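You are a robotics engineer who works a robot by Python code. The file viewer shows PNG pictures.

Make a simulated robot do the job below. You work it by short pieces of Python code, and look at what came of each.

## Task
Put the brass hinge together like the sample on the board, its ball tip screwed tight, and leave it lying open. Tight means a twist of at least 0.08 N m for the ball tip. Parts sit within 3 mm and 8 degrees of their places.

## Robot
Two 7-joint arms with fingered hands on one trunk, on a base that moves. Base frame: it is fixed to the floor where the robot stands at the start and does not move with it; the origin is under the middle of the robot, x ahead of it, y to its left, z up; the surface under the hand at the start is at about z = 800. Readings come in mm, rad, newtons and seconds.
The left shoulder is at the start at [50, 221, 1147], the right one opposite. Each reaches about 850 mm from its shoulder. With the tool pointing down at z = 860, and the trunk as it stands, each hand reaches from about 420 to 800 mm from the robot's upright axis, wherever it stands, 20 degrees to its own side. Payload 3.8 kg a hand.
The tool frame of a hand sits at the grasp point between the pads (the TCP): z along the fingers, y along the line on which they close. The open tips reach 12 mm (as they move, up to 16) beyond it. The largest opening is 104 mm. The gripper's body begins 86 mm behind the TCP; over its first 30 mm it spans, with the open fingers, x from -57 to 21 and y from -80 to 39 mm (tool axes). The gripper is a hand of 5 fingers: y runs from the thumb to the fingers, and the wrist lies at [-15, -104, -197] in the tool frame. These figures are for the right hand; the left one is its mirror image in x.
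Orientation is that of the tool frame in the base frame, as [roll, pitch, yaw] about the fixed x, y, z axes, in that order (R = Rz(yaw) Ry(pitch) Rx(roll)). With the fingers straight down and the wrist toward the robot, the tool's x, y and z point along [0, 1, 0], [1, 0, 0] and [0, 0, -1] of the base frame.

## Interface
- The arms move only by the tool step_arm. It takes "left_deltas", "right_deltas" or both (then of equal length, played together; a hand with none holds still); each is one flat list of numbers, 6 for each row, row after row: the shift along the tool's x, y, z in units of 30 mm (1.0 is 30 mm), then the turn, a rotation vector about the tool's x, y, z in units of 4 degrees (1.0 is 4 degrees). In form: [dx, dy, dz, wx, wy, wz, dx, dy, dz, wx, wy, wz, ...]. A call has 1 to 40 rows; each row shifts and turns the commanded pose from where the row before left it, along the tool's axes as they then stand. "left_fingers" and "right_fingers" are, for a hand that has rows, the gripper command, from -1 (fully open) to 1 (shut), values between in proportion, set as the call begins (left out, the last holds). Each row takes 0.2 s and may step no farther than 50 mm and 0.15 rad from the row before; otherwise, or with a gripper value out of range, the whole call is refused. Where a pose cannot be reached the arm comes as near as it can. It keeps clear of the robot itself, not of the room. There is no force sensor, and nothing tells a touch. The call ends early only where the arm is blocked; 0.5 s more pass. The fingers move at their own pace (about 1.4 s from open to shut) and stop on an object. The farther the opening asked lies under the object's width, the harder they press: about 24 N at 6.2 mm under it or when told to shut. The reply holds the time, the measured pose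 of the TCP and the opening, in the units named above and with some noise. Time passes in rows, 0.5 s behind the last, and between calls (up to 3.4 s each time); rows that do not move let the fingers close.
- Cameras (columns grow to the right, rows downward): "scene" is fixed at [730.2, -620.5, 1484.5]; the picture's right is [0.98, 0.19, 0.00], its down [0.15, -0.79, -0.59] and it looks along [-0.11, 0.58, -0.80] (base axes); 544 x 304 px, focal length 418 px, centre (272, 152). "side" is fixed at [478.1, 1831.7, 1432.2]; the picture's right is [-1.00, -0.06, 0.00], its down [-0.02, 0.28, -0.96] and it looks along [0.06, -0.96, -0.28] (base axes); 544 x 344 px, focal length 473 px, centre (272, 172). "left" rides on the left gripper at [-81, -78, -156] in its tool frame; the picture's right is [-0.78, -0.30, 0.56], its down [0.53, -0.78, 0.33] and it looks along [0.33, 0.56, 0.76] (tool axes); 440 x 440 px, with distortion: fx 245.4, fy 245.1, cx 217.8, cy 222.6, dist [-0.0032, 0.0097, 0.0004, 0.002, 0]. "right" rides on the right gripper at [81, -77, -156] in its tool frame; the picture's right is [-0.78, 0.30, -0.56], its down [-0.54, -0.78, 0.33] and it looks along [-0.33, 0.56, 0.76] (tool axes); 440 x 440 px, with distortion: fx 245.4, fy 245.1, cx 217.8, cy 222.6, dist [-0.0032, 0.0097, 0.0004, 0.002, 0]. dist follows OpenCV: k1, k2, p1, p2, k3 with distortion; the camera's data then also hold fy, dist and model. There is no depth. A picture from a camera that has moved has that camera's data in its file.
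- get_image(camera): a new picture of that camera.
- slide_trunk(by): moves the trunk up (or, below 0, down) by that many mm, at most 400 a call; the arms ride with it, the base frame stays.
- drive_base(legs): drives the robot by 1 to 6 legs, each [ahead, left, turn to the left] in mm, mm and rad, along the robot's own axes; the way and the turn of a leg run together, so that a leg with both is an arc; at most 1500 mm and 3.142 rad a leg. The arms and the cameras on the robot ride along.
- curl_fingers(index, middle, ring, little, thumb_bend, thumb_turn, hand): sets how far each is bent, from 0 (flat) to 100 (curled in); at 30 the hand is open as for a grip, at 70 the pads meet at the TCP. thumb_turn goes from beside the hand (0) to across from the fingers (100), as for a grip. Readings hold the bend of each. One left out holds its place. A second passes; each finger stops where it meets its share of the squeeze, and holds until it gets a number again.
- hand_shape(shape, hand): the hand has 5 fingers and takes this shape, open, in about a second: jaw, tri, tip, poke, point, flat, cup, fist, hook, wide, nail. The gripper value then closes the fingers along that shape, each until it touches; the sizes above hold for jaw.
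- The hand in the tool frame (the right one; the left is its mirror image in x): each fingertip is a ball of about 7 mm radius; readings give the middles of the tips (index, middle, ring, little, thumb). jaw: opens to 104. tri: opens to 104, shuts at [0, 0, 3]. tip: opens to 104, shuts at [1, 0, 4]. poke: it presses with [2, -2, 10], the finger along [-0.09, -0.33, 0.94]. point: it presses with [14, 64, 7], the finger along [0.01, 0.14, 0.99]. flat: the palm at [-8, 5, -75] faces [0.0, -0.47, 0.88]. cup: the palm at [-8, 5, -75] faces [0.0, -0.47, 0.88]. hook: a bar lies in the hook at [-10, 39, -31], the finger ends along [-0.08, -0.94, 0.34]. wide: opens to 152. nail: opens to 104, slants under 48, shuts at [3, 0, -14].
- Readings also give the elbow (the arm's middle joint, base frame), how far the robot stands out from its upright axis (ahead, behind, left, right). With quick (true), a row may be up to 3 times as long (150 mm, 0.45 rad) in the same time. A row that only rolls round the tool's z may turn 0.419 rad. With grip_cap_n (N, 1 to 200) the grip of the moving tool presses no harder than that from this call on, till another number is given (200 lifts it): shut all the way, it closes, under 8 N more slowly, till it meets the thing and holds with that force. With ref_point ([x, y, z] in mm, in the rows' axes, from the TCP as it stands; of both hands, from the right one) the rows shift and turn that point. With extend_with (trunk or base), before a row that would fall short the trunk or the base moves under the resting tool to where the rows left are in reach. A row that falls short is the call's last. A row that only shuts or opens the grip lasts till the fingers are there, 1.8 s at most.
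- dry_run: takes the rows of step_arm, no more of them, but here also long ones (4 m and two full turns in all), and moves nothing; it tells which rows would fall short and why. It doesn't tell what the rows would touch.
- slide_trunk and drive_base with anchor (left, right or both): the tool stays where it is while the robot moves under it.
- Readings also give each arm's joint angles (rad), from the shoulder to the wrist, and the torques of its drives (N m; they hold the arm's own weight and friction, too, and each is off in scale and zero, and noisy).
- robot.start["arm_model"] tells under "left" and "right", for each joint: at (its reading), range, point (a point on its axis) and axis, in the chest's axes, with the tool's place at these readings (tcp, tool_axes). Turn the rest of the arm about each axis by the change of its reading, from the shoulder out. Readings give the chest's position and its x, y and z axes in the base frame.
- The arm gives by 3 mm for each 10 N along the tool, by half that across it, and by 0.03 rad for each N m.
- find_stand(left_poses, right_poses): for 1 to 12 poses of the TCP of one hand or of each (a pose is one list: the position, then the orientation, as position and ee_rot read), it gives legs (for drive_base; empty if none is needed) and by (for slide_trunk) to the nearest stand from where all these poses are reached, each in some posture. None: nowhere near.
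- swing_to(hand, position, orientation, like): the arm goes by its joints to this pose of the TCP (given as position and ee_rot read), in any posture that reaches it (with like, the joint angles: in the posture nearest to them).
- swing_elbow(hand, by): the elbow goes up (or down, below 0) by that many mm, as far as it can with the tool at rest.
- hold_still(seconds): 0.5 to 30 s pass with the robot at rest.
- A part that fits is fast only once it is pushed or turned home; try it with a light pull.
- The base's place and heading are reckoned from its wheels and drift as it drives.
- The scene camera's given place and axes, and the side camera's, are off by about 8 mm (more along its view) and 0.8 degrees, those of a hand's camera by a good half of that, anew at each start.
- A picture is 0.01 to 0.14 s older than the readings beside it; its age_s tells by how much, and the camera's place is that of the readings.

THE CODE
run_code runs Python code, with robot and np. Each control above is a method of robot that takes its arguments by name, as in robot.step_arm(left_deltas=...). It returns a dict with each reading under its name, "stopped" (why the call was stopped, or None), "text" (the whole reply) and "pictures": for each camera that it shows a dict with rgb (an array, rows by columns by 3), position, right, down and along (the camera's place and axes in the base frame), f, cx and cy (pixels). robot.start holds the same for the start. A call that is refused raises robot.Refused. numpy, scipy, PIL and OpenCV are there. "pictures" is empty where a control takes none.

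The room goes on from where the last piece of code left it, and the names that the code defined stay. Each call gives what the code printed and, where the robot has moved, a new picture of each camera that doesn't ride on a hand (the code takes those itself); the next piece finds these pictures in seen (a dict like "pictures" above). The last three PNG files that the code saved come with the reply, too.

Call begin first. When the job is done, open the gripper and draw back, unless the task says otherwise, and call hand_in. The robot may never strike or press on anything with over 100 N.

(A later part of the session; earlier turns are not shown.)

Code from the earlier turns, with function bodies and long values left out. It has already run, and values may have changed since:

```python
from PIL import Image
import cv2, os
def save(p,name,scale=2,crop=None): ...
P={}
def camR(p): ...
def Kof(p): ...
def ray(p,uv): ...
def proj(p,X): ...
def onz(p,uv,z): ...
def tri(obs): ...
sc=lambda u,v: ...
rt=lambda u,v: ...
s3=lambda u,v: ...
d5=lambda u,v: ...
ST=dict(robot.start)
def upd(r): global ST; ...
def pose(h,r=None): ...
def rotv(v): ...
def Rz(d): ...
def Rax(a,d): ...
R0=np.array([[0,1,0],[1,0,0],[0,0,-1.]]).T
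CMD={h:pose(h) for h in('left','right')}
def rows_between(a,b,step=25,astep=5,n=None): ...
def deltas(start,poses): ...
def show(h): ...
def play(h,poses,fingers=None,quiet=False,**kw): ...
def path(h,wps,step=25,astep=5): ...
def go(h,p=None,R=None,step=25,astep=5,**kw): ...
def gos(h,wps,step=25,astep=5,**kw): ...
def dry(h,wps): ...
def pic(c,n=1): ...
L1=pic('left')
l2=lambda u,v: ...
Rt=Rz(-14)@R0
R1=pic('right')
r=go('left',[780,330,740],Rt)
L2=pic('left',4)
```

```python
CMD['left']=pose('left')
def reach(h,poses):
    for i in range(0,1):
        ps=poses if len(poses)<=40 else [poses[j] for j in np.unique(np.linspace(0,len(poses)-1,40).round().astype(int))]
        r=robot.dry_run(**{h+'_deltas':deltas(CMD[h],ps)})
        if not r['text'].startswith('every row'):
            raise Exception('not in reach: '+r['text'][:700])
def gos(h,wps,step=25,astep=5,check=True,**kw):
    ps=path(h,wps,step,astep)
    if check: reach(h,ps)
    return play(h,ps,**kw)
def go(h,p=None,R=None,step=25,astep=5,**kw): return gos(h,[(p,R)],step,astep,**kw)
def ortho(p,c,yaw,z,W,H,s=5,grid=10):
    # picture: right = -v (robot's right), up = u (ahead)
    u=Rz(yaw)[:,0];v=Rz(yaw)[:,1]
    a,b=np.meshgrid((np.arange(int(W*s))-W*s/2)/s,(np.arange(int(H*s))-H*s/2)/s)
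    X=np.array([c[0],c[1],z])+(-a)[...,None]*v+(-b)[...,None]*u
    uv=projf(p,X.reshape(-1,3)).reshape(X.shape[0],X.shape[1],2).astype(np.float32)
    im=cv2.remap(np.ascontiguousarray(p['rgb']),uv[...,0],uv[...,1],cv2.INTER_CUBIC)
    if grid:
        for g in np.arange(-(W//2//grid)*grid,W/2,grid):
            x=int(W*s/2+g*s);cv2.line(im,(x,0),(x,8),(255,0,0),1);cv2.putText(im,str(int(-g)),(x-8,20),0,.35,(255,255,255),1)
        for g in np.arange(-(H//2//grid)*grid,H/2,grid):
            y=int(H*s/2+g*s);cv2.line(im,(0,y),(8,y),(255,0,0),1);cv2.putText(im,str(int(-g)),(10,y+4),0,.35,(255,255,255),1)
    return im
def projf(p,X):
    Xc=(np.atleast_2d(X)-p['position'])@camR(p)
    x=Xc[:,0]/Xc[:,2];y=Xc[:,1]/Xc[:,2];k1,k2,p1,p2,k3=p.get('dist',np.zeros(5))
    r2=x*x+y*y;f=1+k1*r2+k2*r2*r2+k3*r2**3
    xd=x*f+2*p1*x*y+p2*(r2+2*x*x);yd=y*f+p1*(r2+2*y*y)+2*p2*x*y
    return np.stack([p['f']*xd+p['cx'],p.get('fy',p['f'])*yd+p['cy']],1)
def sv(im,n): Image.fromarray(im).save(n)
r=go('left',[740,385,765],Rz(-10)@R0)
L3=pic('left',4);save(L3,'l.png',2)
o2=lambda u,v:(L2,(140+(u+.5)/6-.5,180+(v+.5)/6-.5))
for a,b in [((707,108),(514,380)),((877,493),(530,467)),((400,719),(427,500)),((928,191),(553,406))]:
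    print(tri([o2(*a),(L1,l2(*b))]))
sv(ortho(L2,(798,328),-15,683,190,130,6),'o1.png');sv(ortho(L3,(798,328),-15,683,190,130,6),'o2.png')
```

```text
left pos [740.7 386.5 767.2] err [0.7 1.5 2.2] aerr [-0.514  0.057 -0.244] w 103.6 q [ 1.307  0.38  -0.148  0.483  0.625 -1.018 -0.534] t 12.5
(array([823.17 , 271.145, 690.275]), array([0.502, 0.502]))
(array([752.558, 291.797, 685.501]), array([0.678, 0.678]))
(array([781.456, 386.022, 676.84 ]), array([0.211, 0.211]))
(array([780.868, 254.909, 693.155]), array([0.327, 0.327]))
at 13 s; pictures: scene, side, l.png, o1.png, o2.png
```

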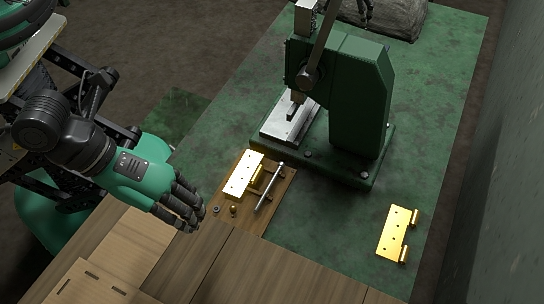

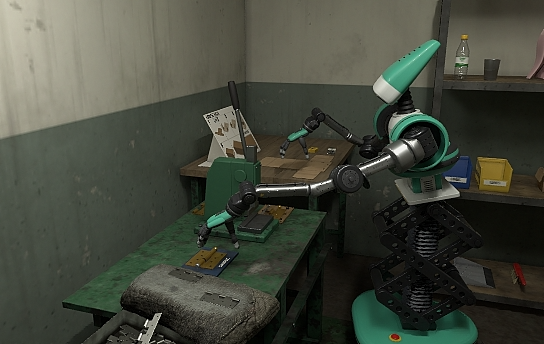

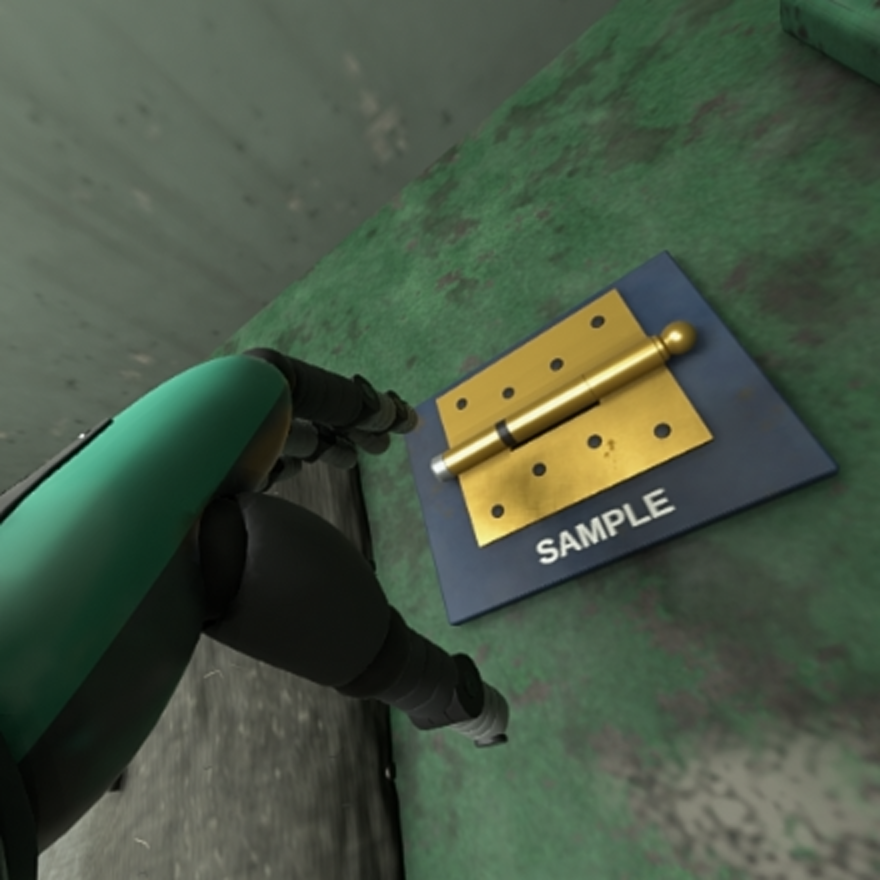

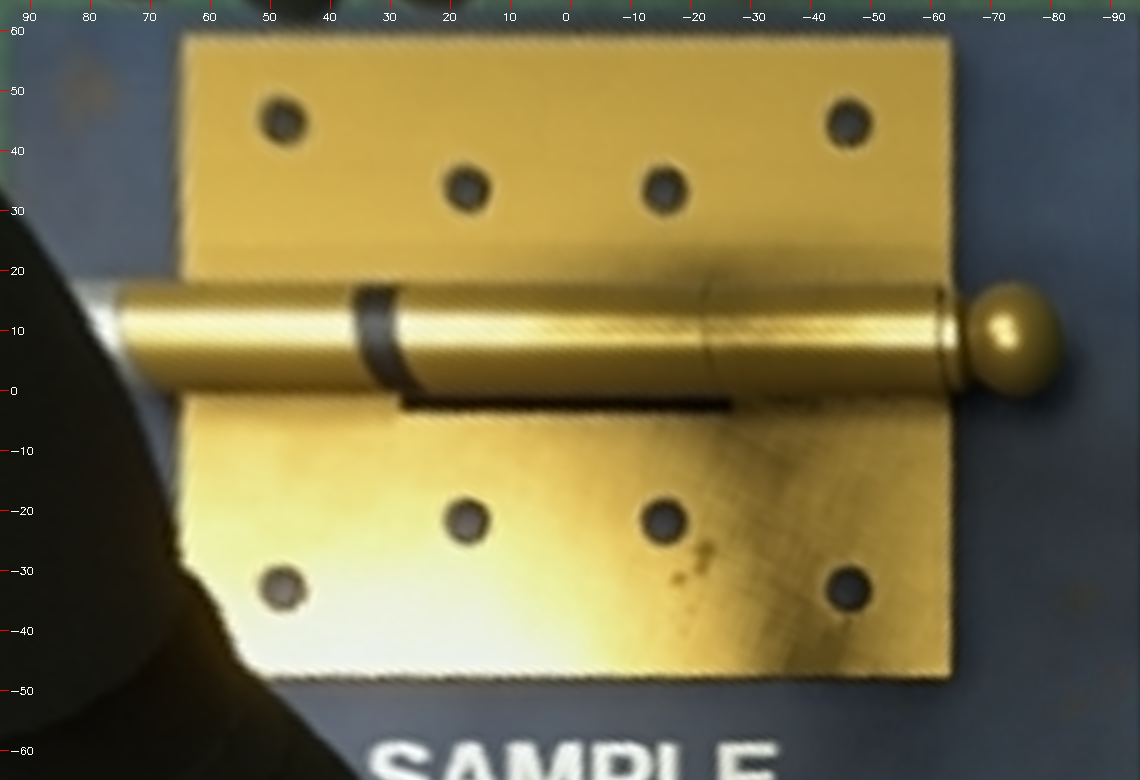

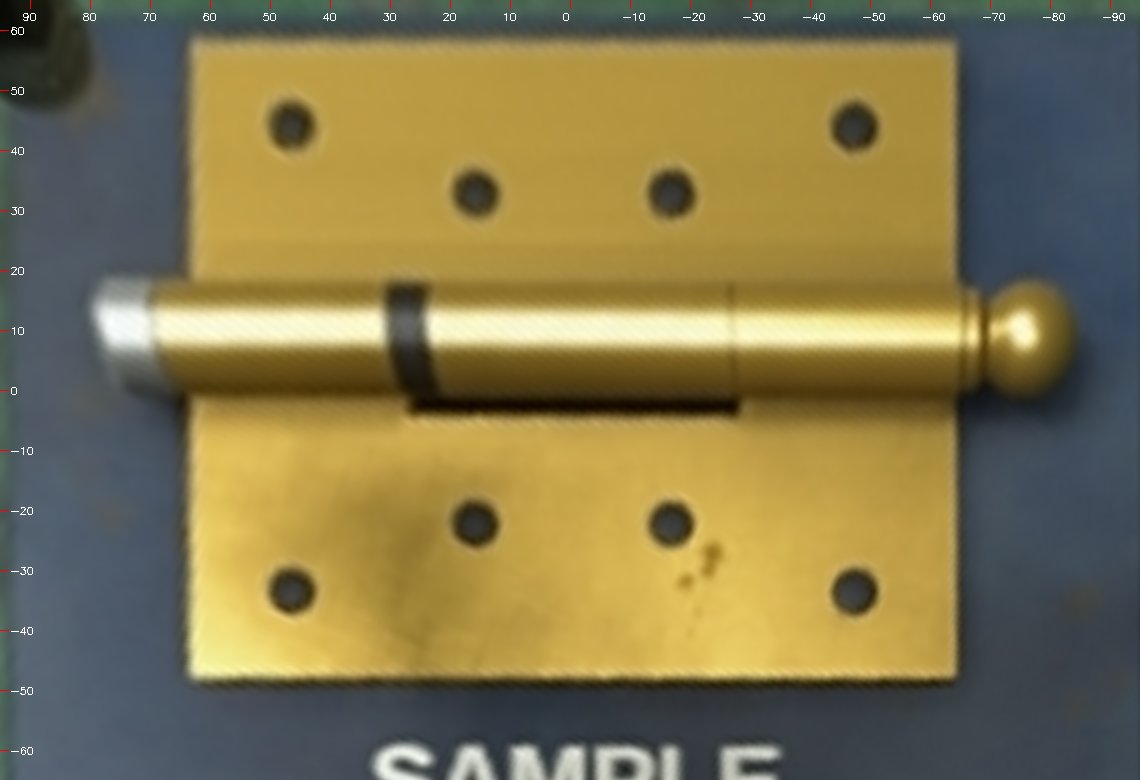

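```python
YAW=-15.
RT=Rz(YAW);U=RT[:,0];V=RT[:,1];Z=np.array([0,0,1.])
def T(u,v,z): return RT@np.array([u,v,z],float)
def iT(p): return np.array(p)@RT
Rt=RT@R0
r=go('left',[600,380,850],R0)
for uv in [(0,750),(365,405),(585,186)]: print('wood edge',iT(onz(R1,l2(*uv),800)))
for uv in [(0,660),(443,281)]: print('green edge',iT(onz(R1,l2(*uv),675)))
for uv in [(138,528),(273,411),(90,226)]: print('board',iT(onz(R1,l2(*uv),682)))
CMD['right']=pose('right')
r=gos('right',[(T(560,-20,880),Rt),(T(570,-10,780),Rt)],fingers=-1)
print(ST['right_elbow'])
R2=pic('right',4);save(R2,'r.png',2)
```

```text
left pos [601.3 380.  850.3] err [1.3 0.  0.3] aerr [-0.057  0.091 -0.103] w 103.6 q [ 0.702  0.595  0.04   1.669  0.597 -1.515  0.021] t 16.6
wood edge [ 446.223 -136.144  800.   ]
wood edge [ 664.63 -137.98  800.  ]
wood edge [1142.565 -131.721  800.   ]
green edge [ 458.066 -103.512  675.   ]
green edge [969.996 -99.688 675.   ]
board [549.76  -96.466 682.   ]
board [680.36  -92.989 682.   ]
board [681.179  95.774 682.   ]
right pos [ 547.7 -155.7  778. ] err [-0.29   1.486 -2.   ] aerr [0.027 0.324 0.115] w 99.0 q [ 0.709  0.527 -0.637  1.955  0.215 -1.625  0.939] t 19.7
[215.5, -352.2, 864.7]
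at 20 s; pictures: scene, side, r.png
```

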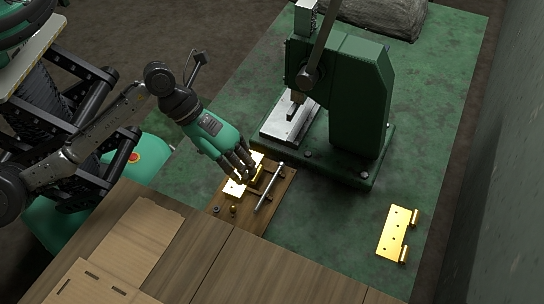

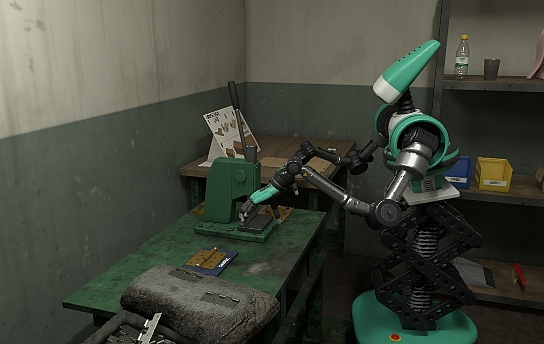

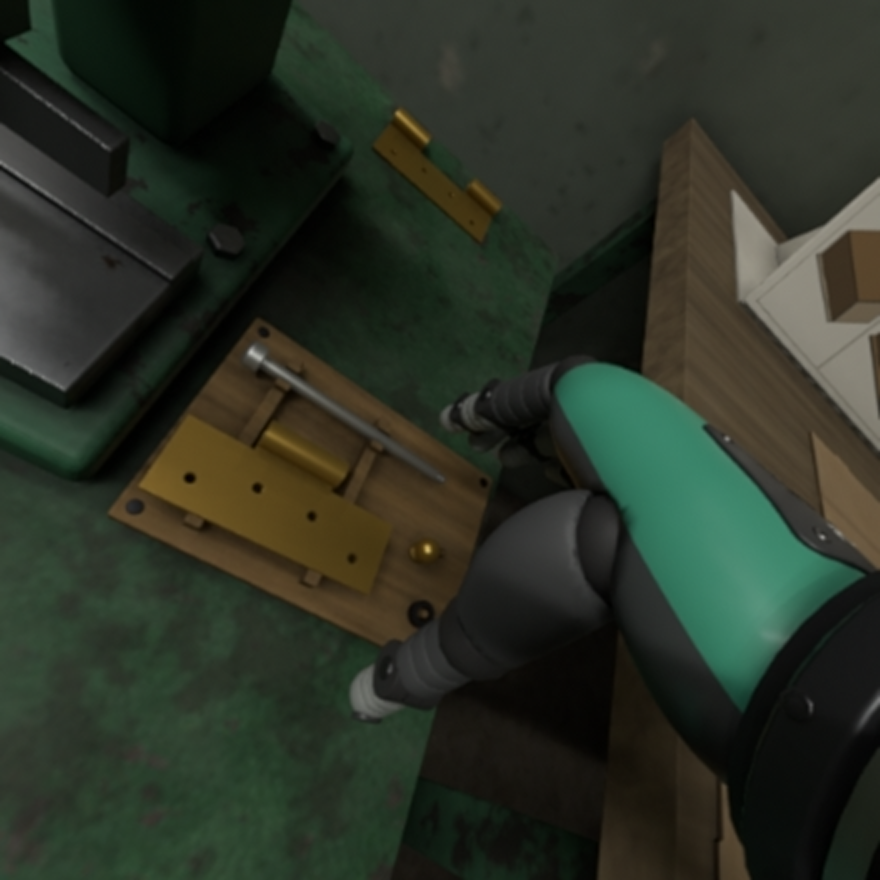

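```python
def gain(p,g=1.8):
    q=dict(p);q['rgb']=np.clip(255*(p['rgb']/255.*g)**.9,0,255).astype(np.uint8);return q
r=go('right',T(640,-40,735),Rt)
print(ST['right_elbow'])
R3=pic('right',6);save(gain(R3),'r.png',2)
c=T(615,0,0)
sv(ortho(gain(R3),c,YAW,695,210,150,5),'o1.png')
save(gain(R3),'r2.png',8,(170,230,270,340))
```

```text
right pos [ 607.6 -204.3  734.4] err [-0.24  -0.019 -0.6  ] aerr [ 0.028  0.324 -0.057] w 99.0 q [ 0.757  0.543 -0.616  1.677  0.269 -1.388  0.845] t 20.9
[227.7, -357.2, 874.6]
at 21 s; pictures: scene, side, r.png, o1.png, r2.png
```

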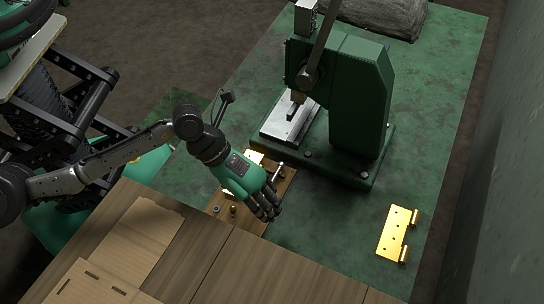

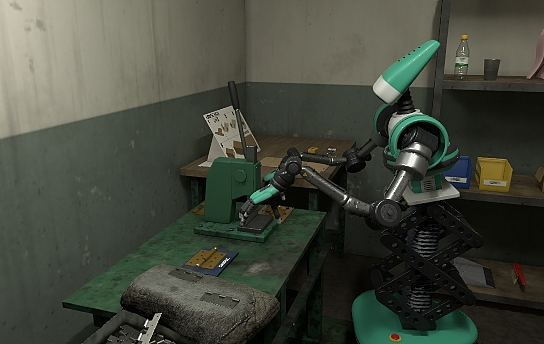

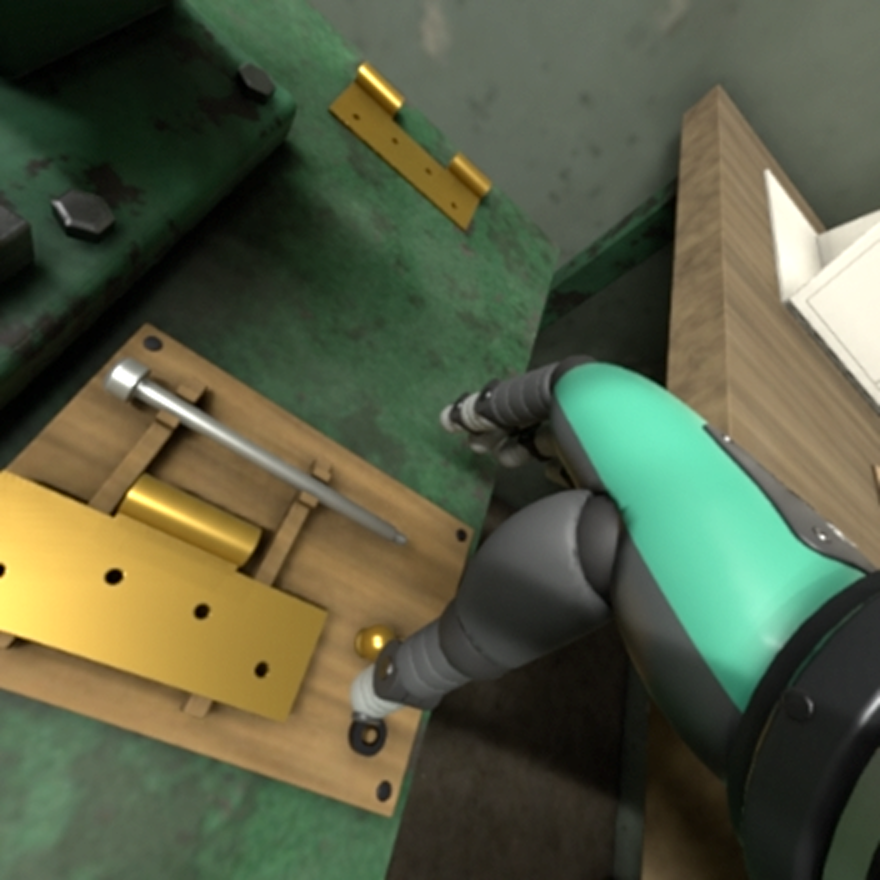

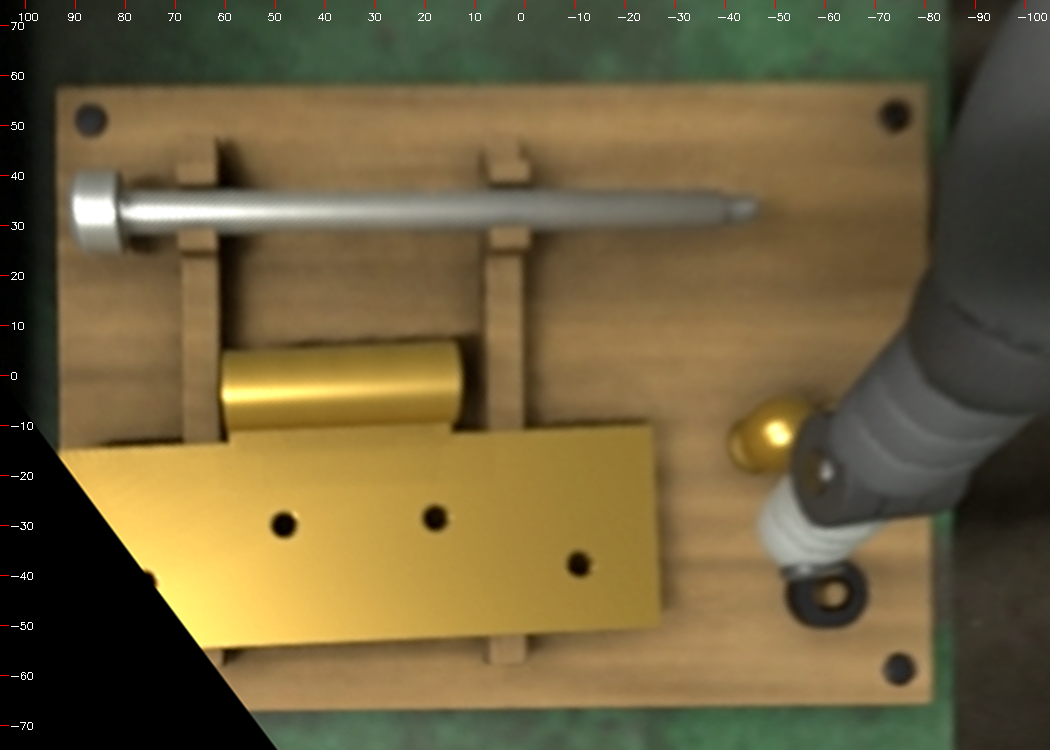

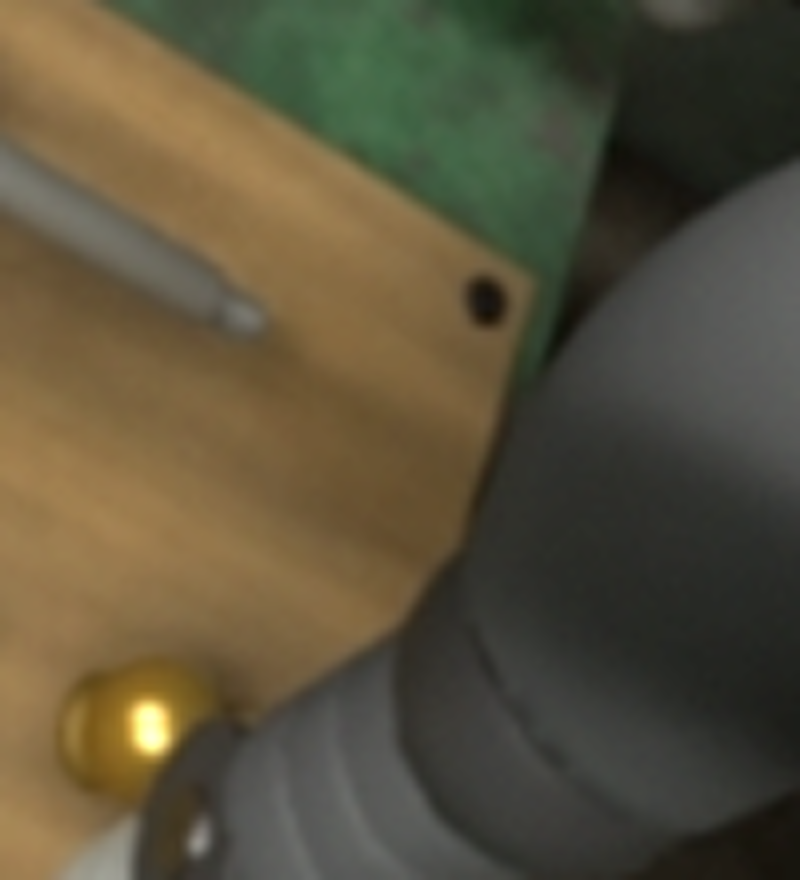

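```python
rs=[robot.get_image(camera='right') for i in range(6)]
print(rs[0].keys()); print(rs[0]['text'][:300])
for r in rs: print(r.get('right_position'),r.get('right_ee_rot'),r['pictures']['right']['position'],r['pictures']['right']['along'],r.get('clock'))
rs=[robot.hold_still(seconds=0.5) for i in range(4)]
for r in rs: print(r.get('right_position'),r.get('right_ee_rot'),r['right_joint angles'],r['right_joint torques'],r.get('clock'))
```

```text
dict_keys(['stopped', 'text', 'taken', 'pictures'])
taken
None None [ 553.8 -103.7  892.3] [ 0.445 -0.466 -0.765] None
None None [ 553.8 -103.7  892.3] [ 0.445 -0.466 -0.765] None
None None [ 553.8 -103.7  892.3] [ 0.445 -0.466 -0.765] None
None None [ 553.8 -103.7  892.3] [ 0.445 -0.466 -0.765] None
None None [ 553.8 -103.7  892.3] [ 0.445 -0.466 -0.765] None
None None [ 553.8 -103.7  892.3] [ 0.445 -0.466 -0.765] None
[607.4, -204.2, 734.4] [-3.136, 0.002, 1.308] [0.756, 0.543, -0.616, 1.679, 0.265, -1.386, 0.846] [12.86, 2.11, 5.21, 5.55, -0.56, 0.5, -0.02] 21.4
[607.3, -204.3, 734.4] [-3.136, 0.002, 1.308] [0.756, 0.543, -0.616, 1.679, 0.265, -1.386, 0.846] [13.32, 1.74, 5.19, 5.37, -0.53, 0.52, -0.03] 21.9
[607.4, -204.3, 734.4] [-3.136, 0.002, 1.308] [0.756, 0.543, -0.616, 1.679, 0.265, -1.386, 0.846] [13.31, 1.65, 5.2, 5.34, -0.53, 0.52, -0.04] 22.4
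[607.3, -204.2, 734.4] [-3.136, 0.002, 1.308] [0.756, 0.543, -0.616, 1.679, 0.265, -1.386, 0.846] [13.23, 1.71, 5.24, 5.37, -0.53, 0.52, -0.02] 22.9
at 23 s; pictures: scene, side
```

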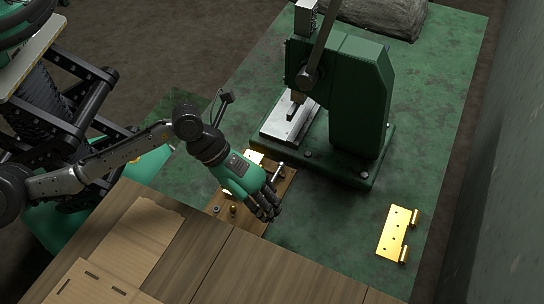

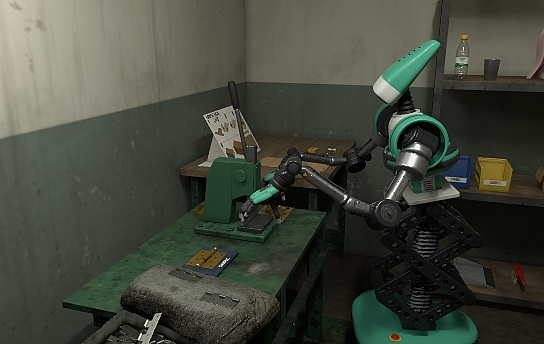

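```python
BOX={'green':([387,-103,600],[985,1300,675]),'wood':([380,-900,755],[1145,-136,802]),
 'pbase':([546,120,670],[847,310,702]),'anvil':([558,132,670],[660,298,717]),'phead':([595,170,810],[830,260,968]),'pcol':([700,170,670],[835,260,968]),
 'ram':([600,160,715],[665,270,815]),'ramtop':([600,190,960],[660,245,1030]),'hub':([635,120,880],[700,175,950]),'lever':([640,125,950],[760,160,1230]),
 'bag':([440,645,670],[960,1000,800]),'wall':([1030,-136,0],[1200,2000,2000]),'poster':([850,-600,800],[1145,-170,1100])}
HS=[([-15,-104,-197],52),([81,-77,-156],30),([45,-85,-165],20),([-15,-65,-145],48),([-15,-25,-110],42),([-38,10,-85],22),([2,10,-85],22),([-40,35,-55],14),([5,35,-55],14),([0,-45,-60],22)]
def boxd(P,b):
    lo,hi=map(np.array,b);d=np.maximum(lo-P,P-hi)
    return np.linalg.norm(np.maximum(d,0),axis=-1)+np.minimum(d.max(-1),0)
def hs(h,p,R):
    m=np.array([1,1,1]) if h=='right' else np.array([-1,1,1])
    return np.array([p+R@(np.array(c)*m) for c,_ in HS]),np.array([r for _,r in HS],float)
def clearance(h,poses,other=True):
    best=(1e9,None)
    o='left' if h=='right' else 'right'
    Co,ro=hs(o,*CMD[o])
    for i,(p,R) in enumerate(poses):
        C,rr=hs(h,p,R);Ct=iT(C)
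        for n,b in BOX.items():
            d=boxd(Ct,b)-rr;j=d.argmin()
            if d[j]<best[0]: best=(round(d[j],1),n,'sphere',int(j),'row',i)
        if other:
            D=np.linalg.norm(C[:,None]-Co[None],axis=2)-rr[:,None]-ro[None]
            if D.min()<best[0]: best=(round(D.min(),1),'other hand',np.unravel_index(D.argmin(),D.shape),'row',i)
    return best
def gos(h,wps,step=25,astep=5,check=True,minc=8,**kw):
    ps=path(h,wps,step,astep)
    if check:
        c=clearance(h,ps)
        if c[0]<minc: raise Exception('clearance %s'%(c,))
        reach(h,ps)
    return play(h,ps,**kw)
AM=robot.start['arm_model']
def fk(h,q,st=None):
    st=st or ST
    m=AM[h];Rr=np.eye(3);t=np.zeros(3);pts=[];axs=[]
    for i in range(7):
        a=np.array(m['axis'][i]);a/=np.linalg.norm(a);c=np.array(m['point'][i])
        pts.append(Rr@c+t);axs.append(Rr@a)
        Ri=rotv(a*(q[i]-m['at'][i]))
        t=Rr@(c-Ri@c)+t;Rr=Rr@Ri
    C=np.array(st['chest axes']).T;c0=np.array(st['chest position'])
    return c0+C@(Rr@np.array(m['tcp'])+t),C@Rr@np.array(m['tool_axes']).T,np.array(pts)@C.T+c0,np.array(axs)@C.T
for h in CMD:
    p,R,pts,ax=fk(h,ST[h+'_joint angles']);print(p-pose(h)[0],pts[3],ST[h+'_elbow'],(pts[5]-p)@R,ax[6]@R)
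def shot(h,n=3):
    r=upd(robot.hold_still(seconds=0.5));p=pic(h,n);p['tp'],p['tR']=pose(h);p['h']=h;p['tips']=np.array(ST[h+'_fingertips']);return p
CR=[shot('right')]
for uvz,R in [((600,0,745),Rz(-30)@Rt),((600,10,750),Rz(-55)@Rt),((610,0,750),Rax(V,-22)@Rt),((620,-10,750),Rz(25)@Rt),((640,-10,745),Rax(U,22)@Rt),((640,0,750),Rax(V,18)@Rt)]:
    try:
        go('right',T(*uvz),R);print(iT(ST['right_elbow']));CR.append(shot('right'))
    except Exception as e: print(e)
ims=[gain(p)['rgb'] for p in CR]+[np.zeros((440,440,3),np.uint8)]*8
sv(np.vstack([np.hstack(ims[:4]),np.hstack(ims[4:8])]),'m.png')
```

```text
[0.575 0.814 0.962] [210.605 386.118 886.587] [207.9, 384.0, 886.0] [  14.98  -104.413 -197.203] [-0.    -0.602 -0.799]
[-0.141  0.066  1.873] [ 225.654 -357.482  876.231] [227.7, -357.2, 874.6] [ -15.026 -104.445 -197.263] [0.    0.602 0.799]
right pos [ 579.5 -155.   744.4] err [-0.055  0.291 -0.6  ] aerr [-0.024 -0.024 -0.252] w 99.0 q [ 0.785  0.291 -0.677  1.651 -0.073 -1.801  1.316] t 25.0
[ 311.25  -215.381  859.5  ]
clearance (np.float64(-17.2), 'hub', 'sphere', 1, 'row', 4)
right pos [ 588.6 -155.2  748.3] err [-0.615  2.68  -1.7  ] aerr [0.165 0.394 0.   ] w 99.0 q [ 0.656  0.599 -0.834  1.908 -0.208 -1.304  1.203] t 27.5
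[ 284.327 -303.451  863.4  ]
right pos [ 594.5 -168.2  750.3] err [-1.786  1.927  0.3  ] aerr [ 0.333  0.093 -0.019] w 99.0 q [ 0.869  0.712 -0.787  1.742  0.609 -1.178  0.574] t 29.8
[ 323.675 -322.413  911.   ]
right pos [ 615.  -173.9  744.8] err [-0.604  1.403 -0.2  ] aerr [ 0.176  0.205 -0.302] w 99.0 q [ 0.702  0.67  -0.599  1.719  0.538 -1.065  1.016] t 32.0
[ 298.242 -320.221  884.7  ]
right pos [ 616.9 -163.6  750.3] err [-1.293  2.044  0.3  ] aerr [ 0.11   0.411 -0.057] w 99.0 q [ 1.073  0.438 -0.778  1.351  0.6   -1.557  0.812] t 34.2
[ 366.108 -237.745  923.1  ]
at 35 s; pictures: scene, side, m.png
```

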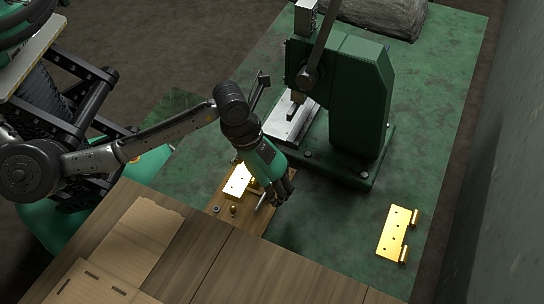

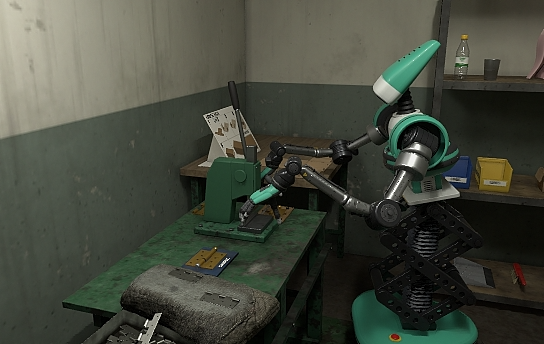

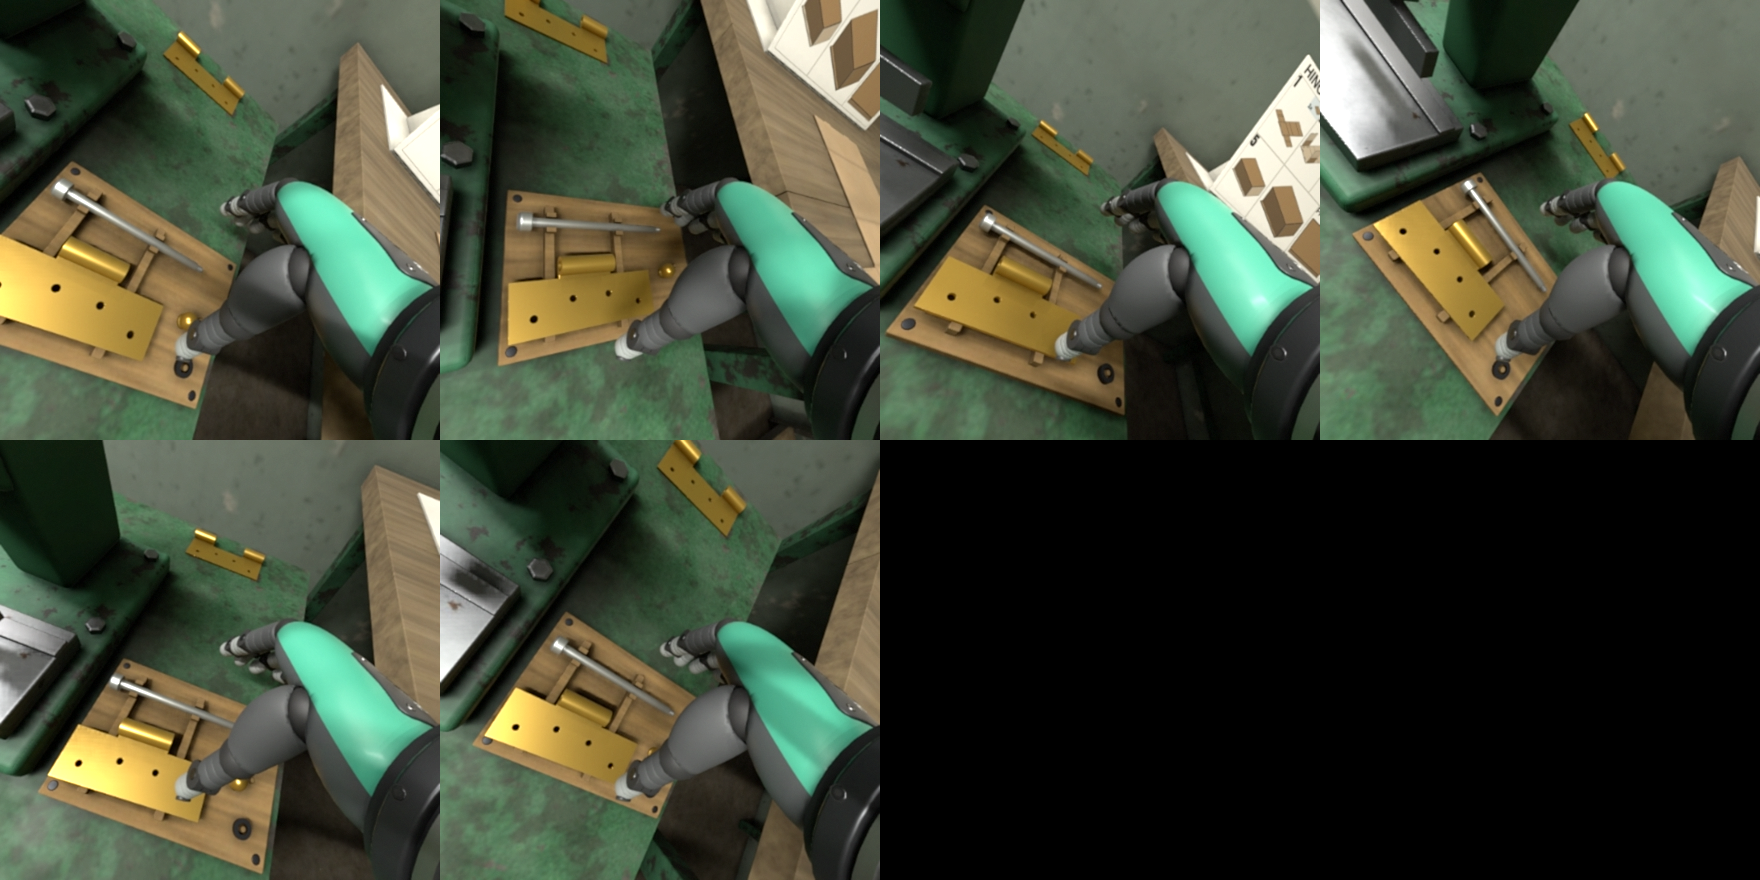

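```python
from scipy.optimize import least_squares
from scipy import ndimage as ndi
def blob(p,uv,rad=5,maxshift=4):
    g=p['rgb'].astype(float).mean(2);u,v=uv
    for it in range(3):
        w=int(rad*2+1);x0,y0=int(round(u))-w,int(round(v))-w
        if x0<-w//2 or y0<-w//2 or x0+2*w>=g.shape[1]+w//2 or y0+2*w>=g.shape[0]+w//2: return None
        yy,xx=np.mgrid[y0:y0+2*w+1,x0:x0+2*w+1];ok=(xx>=0)&(yy>=0)&(xx<g.shape[1])&(yy<g.shape[0])
        G=g[np.clip(yy,0,g.shape[0]-1),np.clip(xx,0,g.shape[1]-1)];d=np.hypot(xx-u,yy-v)
        bg=np.median(G[(d>rad)&(d<rad*1.5)]);mn=G[d<=rad].min()
        if mn>0.8*bg: return None
        W=np.clip((bg-G)/(bg-mn)-.3,0,.4)*(d<=rad*1.3)
        lab,n=ndi.label(W>0);j=np.unravel_index(np.argmin(np.where(d<=rad,G,1e9)),G.shape)
        W=W*(lab==lab[j])
        u,v=(W*xx).sum()/W.sum(),(W*yy).sum()/W.sum()
    if np.hypot(u-uv[0],v-uv[1])>maxshift: return None
    return np.array([u,v])
def corr(p,x):
    q=dict(p);R=camR(p);q['position']=p['position']+R@x[:3];R2=R@rotv(x[3:6]/100)
    q['right'],q['down'],q['along']=R2.T;return q
views=CR+[R2,R1,P['right']]
a=CR[0];b=R2
pts={'s1':tri([(a,l2(152,344)),(b,l2(264,331))]),'s2':tri([(a,l2(461,536)),(b,l2(483,483))]),
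'h2':tri([(a,l2(114,576)),(b,l2(257,488))]),'h3':tri([(a,l2(201,611)),(b,l2(311,516))]),'h4':tri([(a,l2(261,669)),(b,l2(351,558))]),
's3':tri([(a,l2(384,790)),(R1,l2(134,513))]),'s4':tri([(CR[1],(71,351)),(b,l2(135,507))]),'h1':tri([(CR[1],(94,319)),(b,l2(189,477))]),
'b1':tri([(a,l2(356,117)),(CR[5],(232,29))]),'b2':tri([(a,l2(395,141)),(CR[5],(252,41))]),'b3':tri([(a,l2(429,171)),(CR[5],(270,59))]),'b4':tri([(a,l2(454,205)),(CR[5],(282,80))])}
for k in pts: print(k,iT(pts[k][0]),pts[k][1])
X={k:v[0] for k,v in pts.items()}
def detect(views,X,x,size,ms):
    obs=[]
    for i,p in enumerate(views):
        q=corr(p,x)
        for k,Xk in X.items():
            uv=projf(q,Xk)[0];dist=np.linalg.norm(Xk-q['position'])
            if not(4<uv[0]<436 and 4<uv[1]<436): continue
            m=blob(p,uv,max(2.5,size*245/dist),ms)
            if m is not None: obs.append((i,k,m))
    return obs
def ba(views,X,obs,x0):
    ks=list(X)
    def f(z):
        qs=[corr(p,z[:6]) for p in views];Y=dict(zip(ks,z[6:].reshape(-1,3)))
        return np.concatenate([projf(qs[i],Y[k])[0]-m for i,k,m in obs]+[z[:3]/4*.3,z[3:6]/.8*.3])
    s=least_squares(f,np.concatenate([x0]+[X[k] for k in ks]),loss='soft_l1',f_scale=.3)
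    return s.x[:6],dict(zip(ks,s.x[6:].reshape(-1,3))),s.fun[:-6].reshape(-1,2),np.sqrt(np.diag(np.linalg.inv(s.jac.T@s.jac)))[:6]*.3
xr=np.zeros(6)
for it,ms in enumerate([4,2,1.2]):
    obs=detect(views,X,xr,4.2,ms);xr,X,res,sd=ba(views,X,obs,xr)
    print(len(obs),xr,sd,np.sqrt((res**2).mean()),np.median(np.abs(res)))
for k in X: print(k,iT(X[k]),sum(o[1]==k for o in obs))
for i in range(len(views)): print(i,np.mean([r for o,r in zip(obs,res) if o[0]==i],0),sum(o[0]==i for o in obs))
```

```text
s1 [678.094  92.46  672.572] [0.771 0.771]
s2 [678.764 -87.652 671.222] [0.64 0.64]
h2 [586.861  49.096 682.182] [0.51 0.51]
h3 [588.038  17.152 682.433] [0.56 0.56]
h4 [578.2   -13.138 683.29 ] [0.602 0.602]
s3 [556.002 -86.579 675.241] [0.252 0.252]
s4 [553.409  90.604 675.424] [0.82 0.82]
h1 [572.931  78.492 690.623] [1.113 1.113]
b1 [907.214  94.038 677.668] [0.271 0.271]
b2 [920.333  66.001 676.073] [0.35 0.35]
b3 [919.598  34.747 677.627] [0.062 0.062]
b4 [909.774   6.198 677.176] [0.068 0.068]
89 [-1.397 -1.554 -5.936 -0.347  0.956 -0.877] [0.377 0.458 0.523 0.151 0.107 0.102] 0.6367189781716379 0.2827301814687573
90 [-1.541 -1.977 -6.613 -0.448  1.06  -0.891] [0.372 0.499 0.537 0.164 0.108 0.1  ] 0.5700714688725625 0.29248144905348283
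80 [-1.902 -1.712 -7.079 -0.33   1.187 -0.963] [0.377 0.509 0.561 0.171 0.111 0.103] 0.45200838810802 0.24194344147304747
s1 [677.293  93.285 674.599] 8
s2 [678.278 -87.716 675.84 ] 4
h2 [584.312  49.71  687.97 ] 7
h3 [585.906  17.462 687.463] 8
h4 [576.19  -13.217 688.22 ] 6
s3 [553.482 -89.805 675.491] 6
s4 [551.867  90.104 675.372] 4
h1 [571.819  79.191 687.971] 5
b1 [920.582  98.566 671.647] 8
b2 [932.821  68.849 671.746] 8
b3 [933.259  36.676 672.13 ] 8
b4 [922.394   6.438 672.829] 8
0 [0.852 0.088] 5
1 [-0.03   0.036] 10
2 [ 0.021 -0.603] 6
3 [-0.028  0.117] 11
4 [-0.053  0.443] 9
5 [-0.232 -0.58 ] 11
6 [0.579 0.227] 9
7 [0.198 0.318] 10
8 [-0.359 -0.57 ] 9
at 35 s; pictures: none, as the robot has not moved
```

```python
XC={'right':xr.copy(),'left':np.zeros(6)}
def cal(p): return corr(p,XC[p['h']])
go('right',T(600,-30,760),Rt)
go('right',T(575,-62,722),Rz(-12)@Rt,minc=5)
print(iT(ST['right_elbow']))
R4=shot('right',6);save(gain(R4),'r.png',2)
uv=projf(cal(R4),T(590,-65,680))[0].astype(int);print(uv)
save(gain(R4,2.3),'r2.png',10,(uv[0]-50,uv[1]-45,uv[0]+50,uv[1]+45))
go('left',[440,380,850],Rax([0,1,0],20)@R0)
L4=shot('left');save(gain(L4,1.6),'l.png',2)
```

```text
right pos [ 571.6 -182.1  761.8] err [-0.191  2.169  1.8  ] aerr [-0.009 -0.033 -0.229] w 99.0 q [ 0.852  0.693 -0.81   1.861  0.368 -1.466  1.054] t 36.0
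right pos [ 539.3 -207.6  722.7] err [-0.061  1.108  0.7  ] aerr [ 0.111 -0.16  -0.204] w 99.0 q [ 0.717  0.73  -0.803  1.916  0.244 -1.524  1.276] t 37.0
[ 300.037 -334.648  894.2  ]
[197 262]
left pos [439.9 380.9 850.3] err [-0.1  0.9  0.3] aerr [-0.115 -0.199 -0.332] w 103.6 q [ 0.377  0.852  0.194  2.019  0.918 -1.864  0.222] t 39.4
at 40 s; pictures: scene, side, r.png, r2.png, l.png
```

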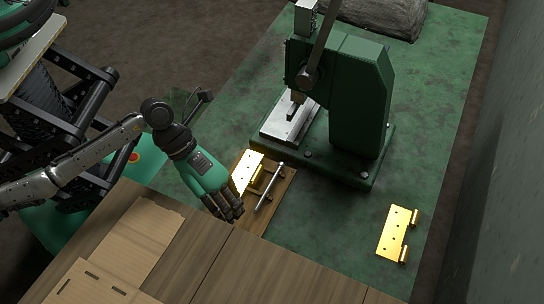

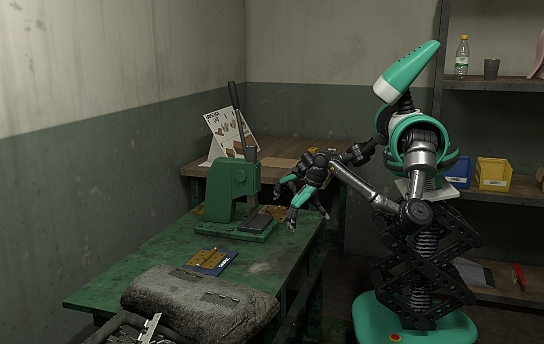

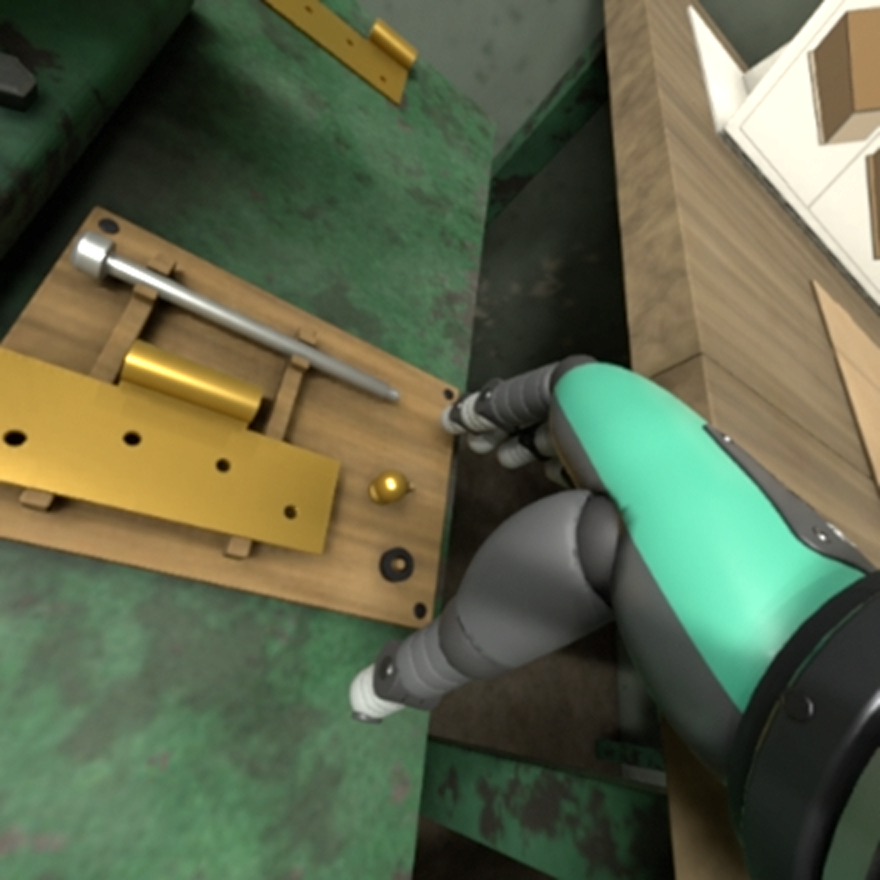

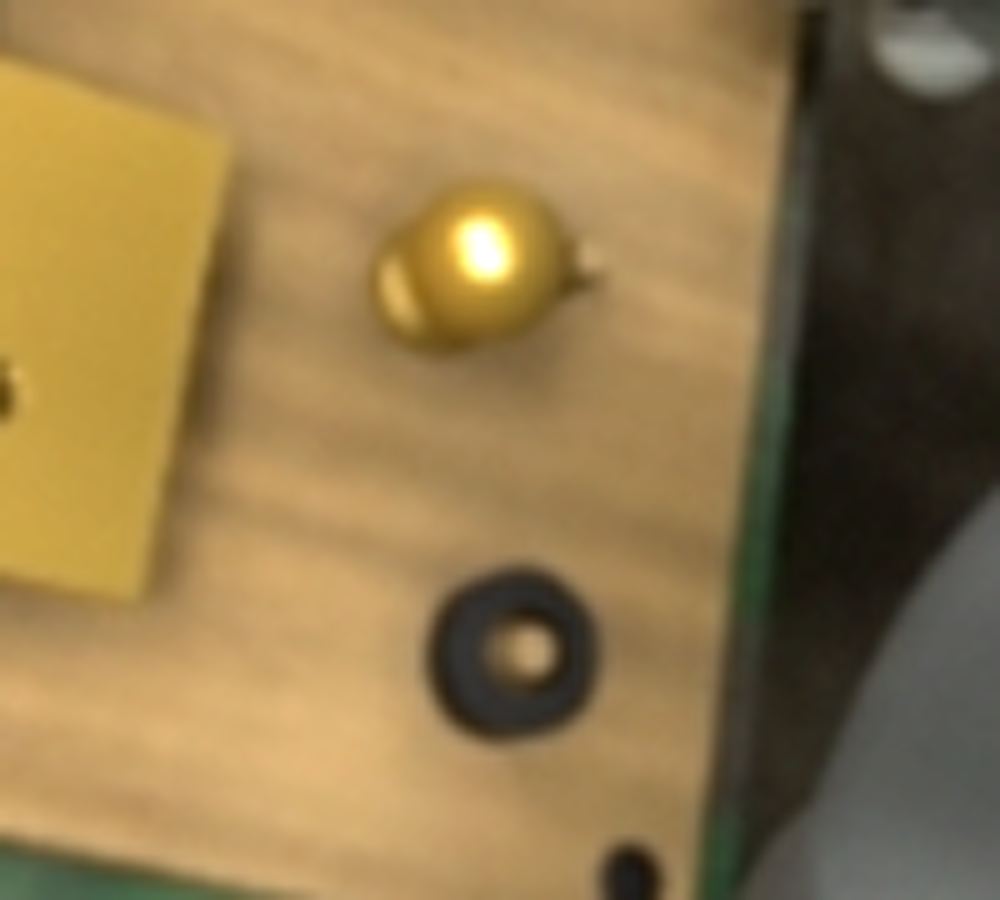

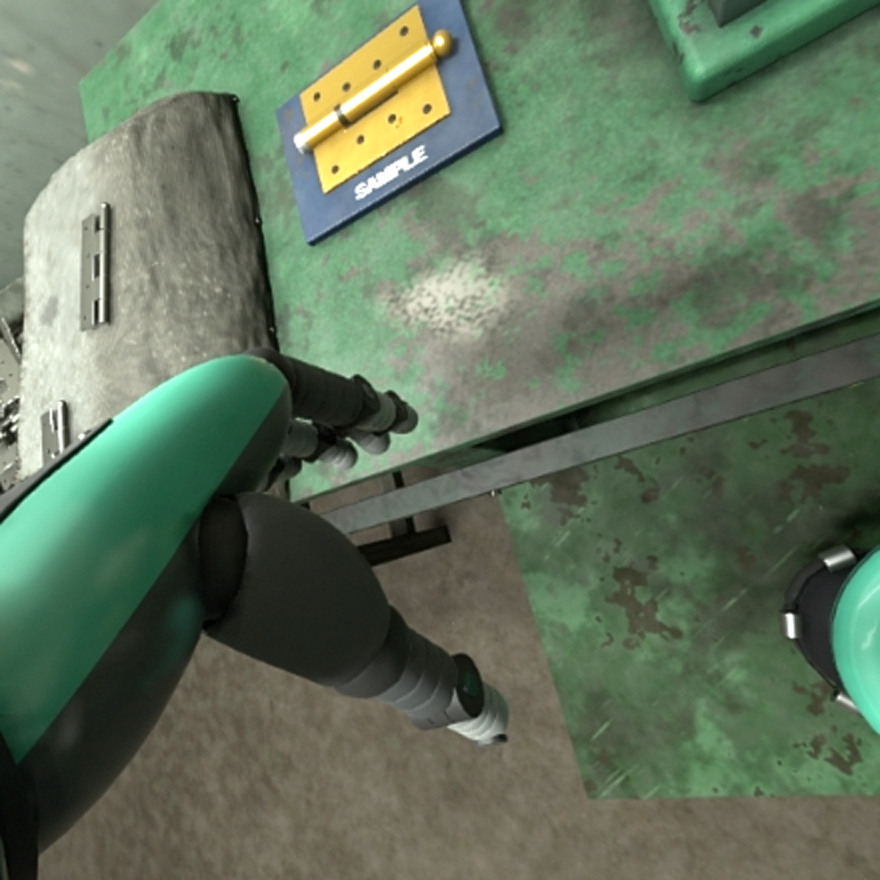

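```python
for p in (R1,R2,R3,P['right']): p['h']='right'
for p in (L1,L2,L3,P['left']): p['h']='left'
def cropat(p,X,half=25,s=8,g=2.0,marks=None,lines=None):
    q=cal(p) if 'h' in p else p
    uv=projf(q,X)[0];x0,y0=np.round(uv).astype(int)-half
    M=np.array([[s,0,(-x0+.5)*s-.5],[0,s,(-y0+.5)*s-.5]],float)
    im=cv2.warpAffine(gain(p,g)['rgb'] if g!=1 else p['rgb'],M,(2*half*s,2*half*s),flags=cv2.INTER_CUBIC)
    tf=lambda Y:(projf(q,Y)@M[:,:2].T+M[:,2])
    if marks is not None:
        for m in tf(np.array(marks)): cv2.drawMarker(im,tuple(int(round(a)) for a in m),(255,0,255),cv2.MARKER_CROSS,8,1)
    if lines is not None:
        for ln in lines:
            col=(0,255,255)
            if isinstance(ln,tuple): ln,col=ln
            cv2.polylines(im,[np.round(tf(np.array(ln))*16).astype(np.int32)],False,col,1,cv2.LINE_AA,4)
    cv2.putText(im,'%d,%d'%(x0,y0),(3,12),0,.4,(255,255,255),1)
    return im
def tile(ims,nc):
    ims=list(ims);H=max(i.shape[0] for i in ims);W=max(i.shape[1] for i in ims)
    ims=[np.pad(i,((0,H-i.shape[0]),(0,W-i.shape[1]),(0,0))) for i in ims]
    while len(ims)%nc: ims.append(np.zeros_like(ims[0]))
    return np.vstack([np.hstack(ims[i:i+nc]) for i in range(0,len(ims),nc)])
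ball,e=tri([(cal(R4),(147+48.5-.5,217+26-.5)),(cal(R2),l2(427,552)),(cal(CR[1]),(227,271)),(cal(R1),l2(163,431))]);print(iT(ball),e)
was,e=tri([(cal(R4),(147+52-.5,217+65-.5)),(cal(R2),l2(421,613)),(cal(CR[2]),(226,374)),(cal(CR[3]),(181,370)),(cal(CR[4]),(242,389)),(cal(R1),l2(137,477))]);print(iT(was),e)
vs=[R4,R2,R1,P['right'],CR[0],CR[1],CR[4],P['scene']]
sv(tile([cropat(p,ball,20,10,marks=[ball,ball-[0,0,8],ball-[0,0,13]]) for p in vs],4),'m.png')
vs=[R4,R2,R1,P['right'],CR[2],CR[3],CR[4],P['scene']]
sv(tile([cropat(p,was,20,10,g=2.6,marks=[was]) for p in vs],4),'m2.png')
```

```text
[604.318 -56.575 686.179] [2.078 1.019 0.819 0.556]
[570.812 -71.161 678.882] [1.949 0.678 1.287 1.552 0.577 0.995]
at 40 s; pictures: m.png, m2.png
```

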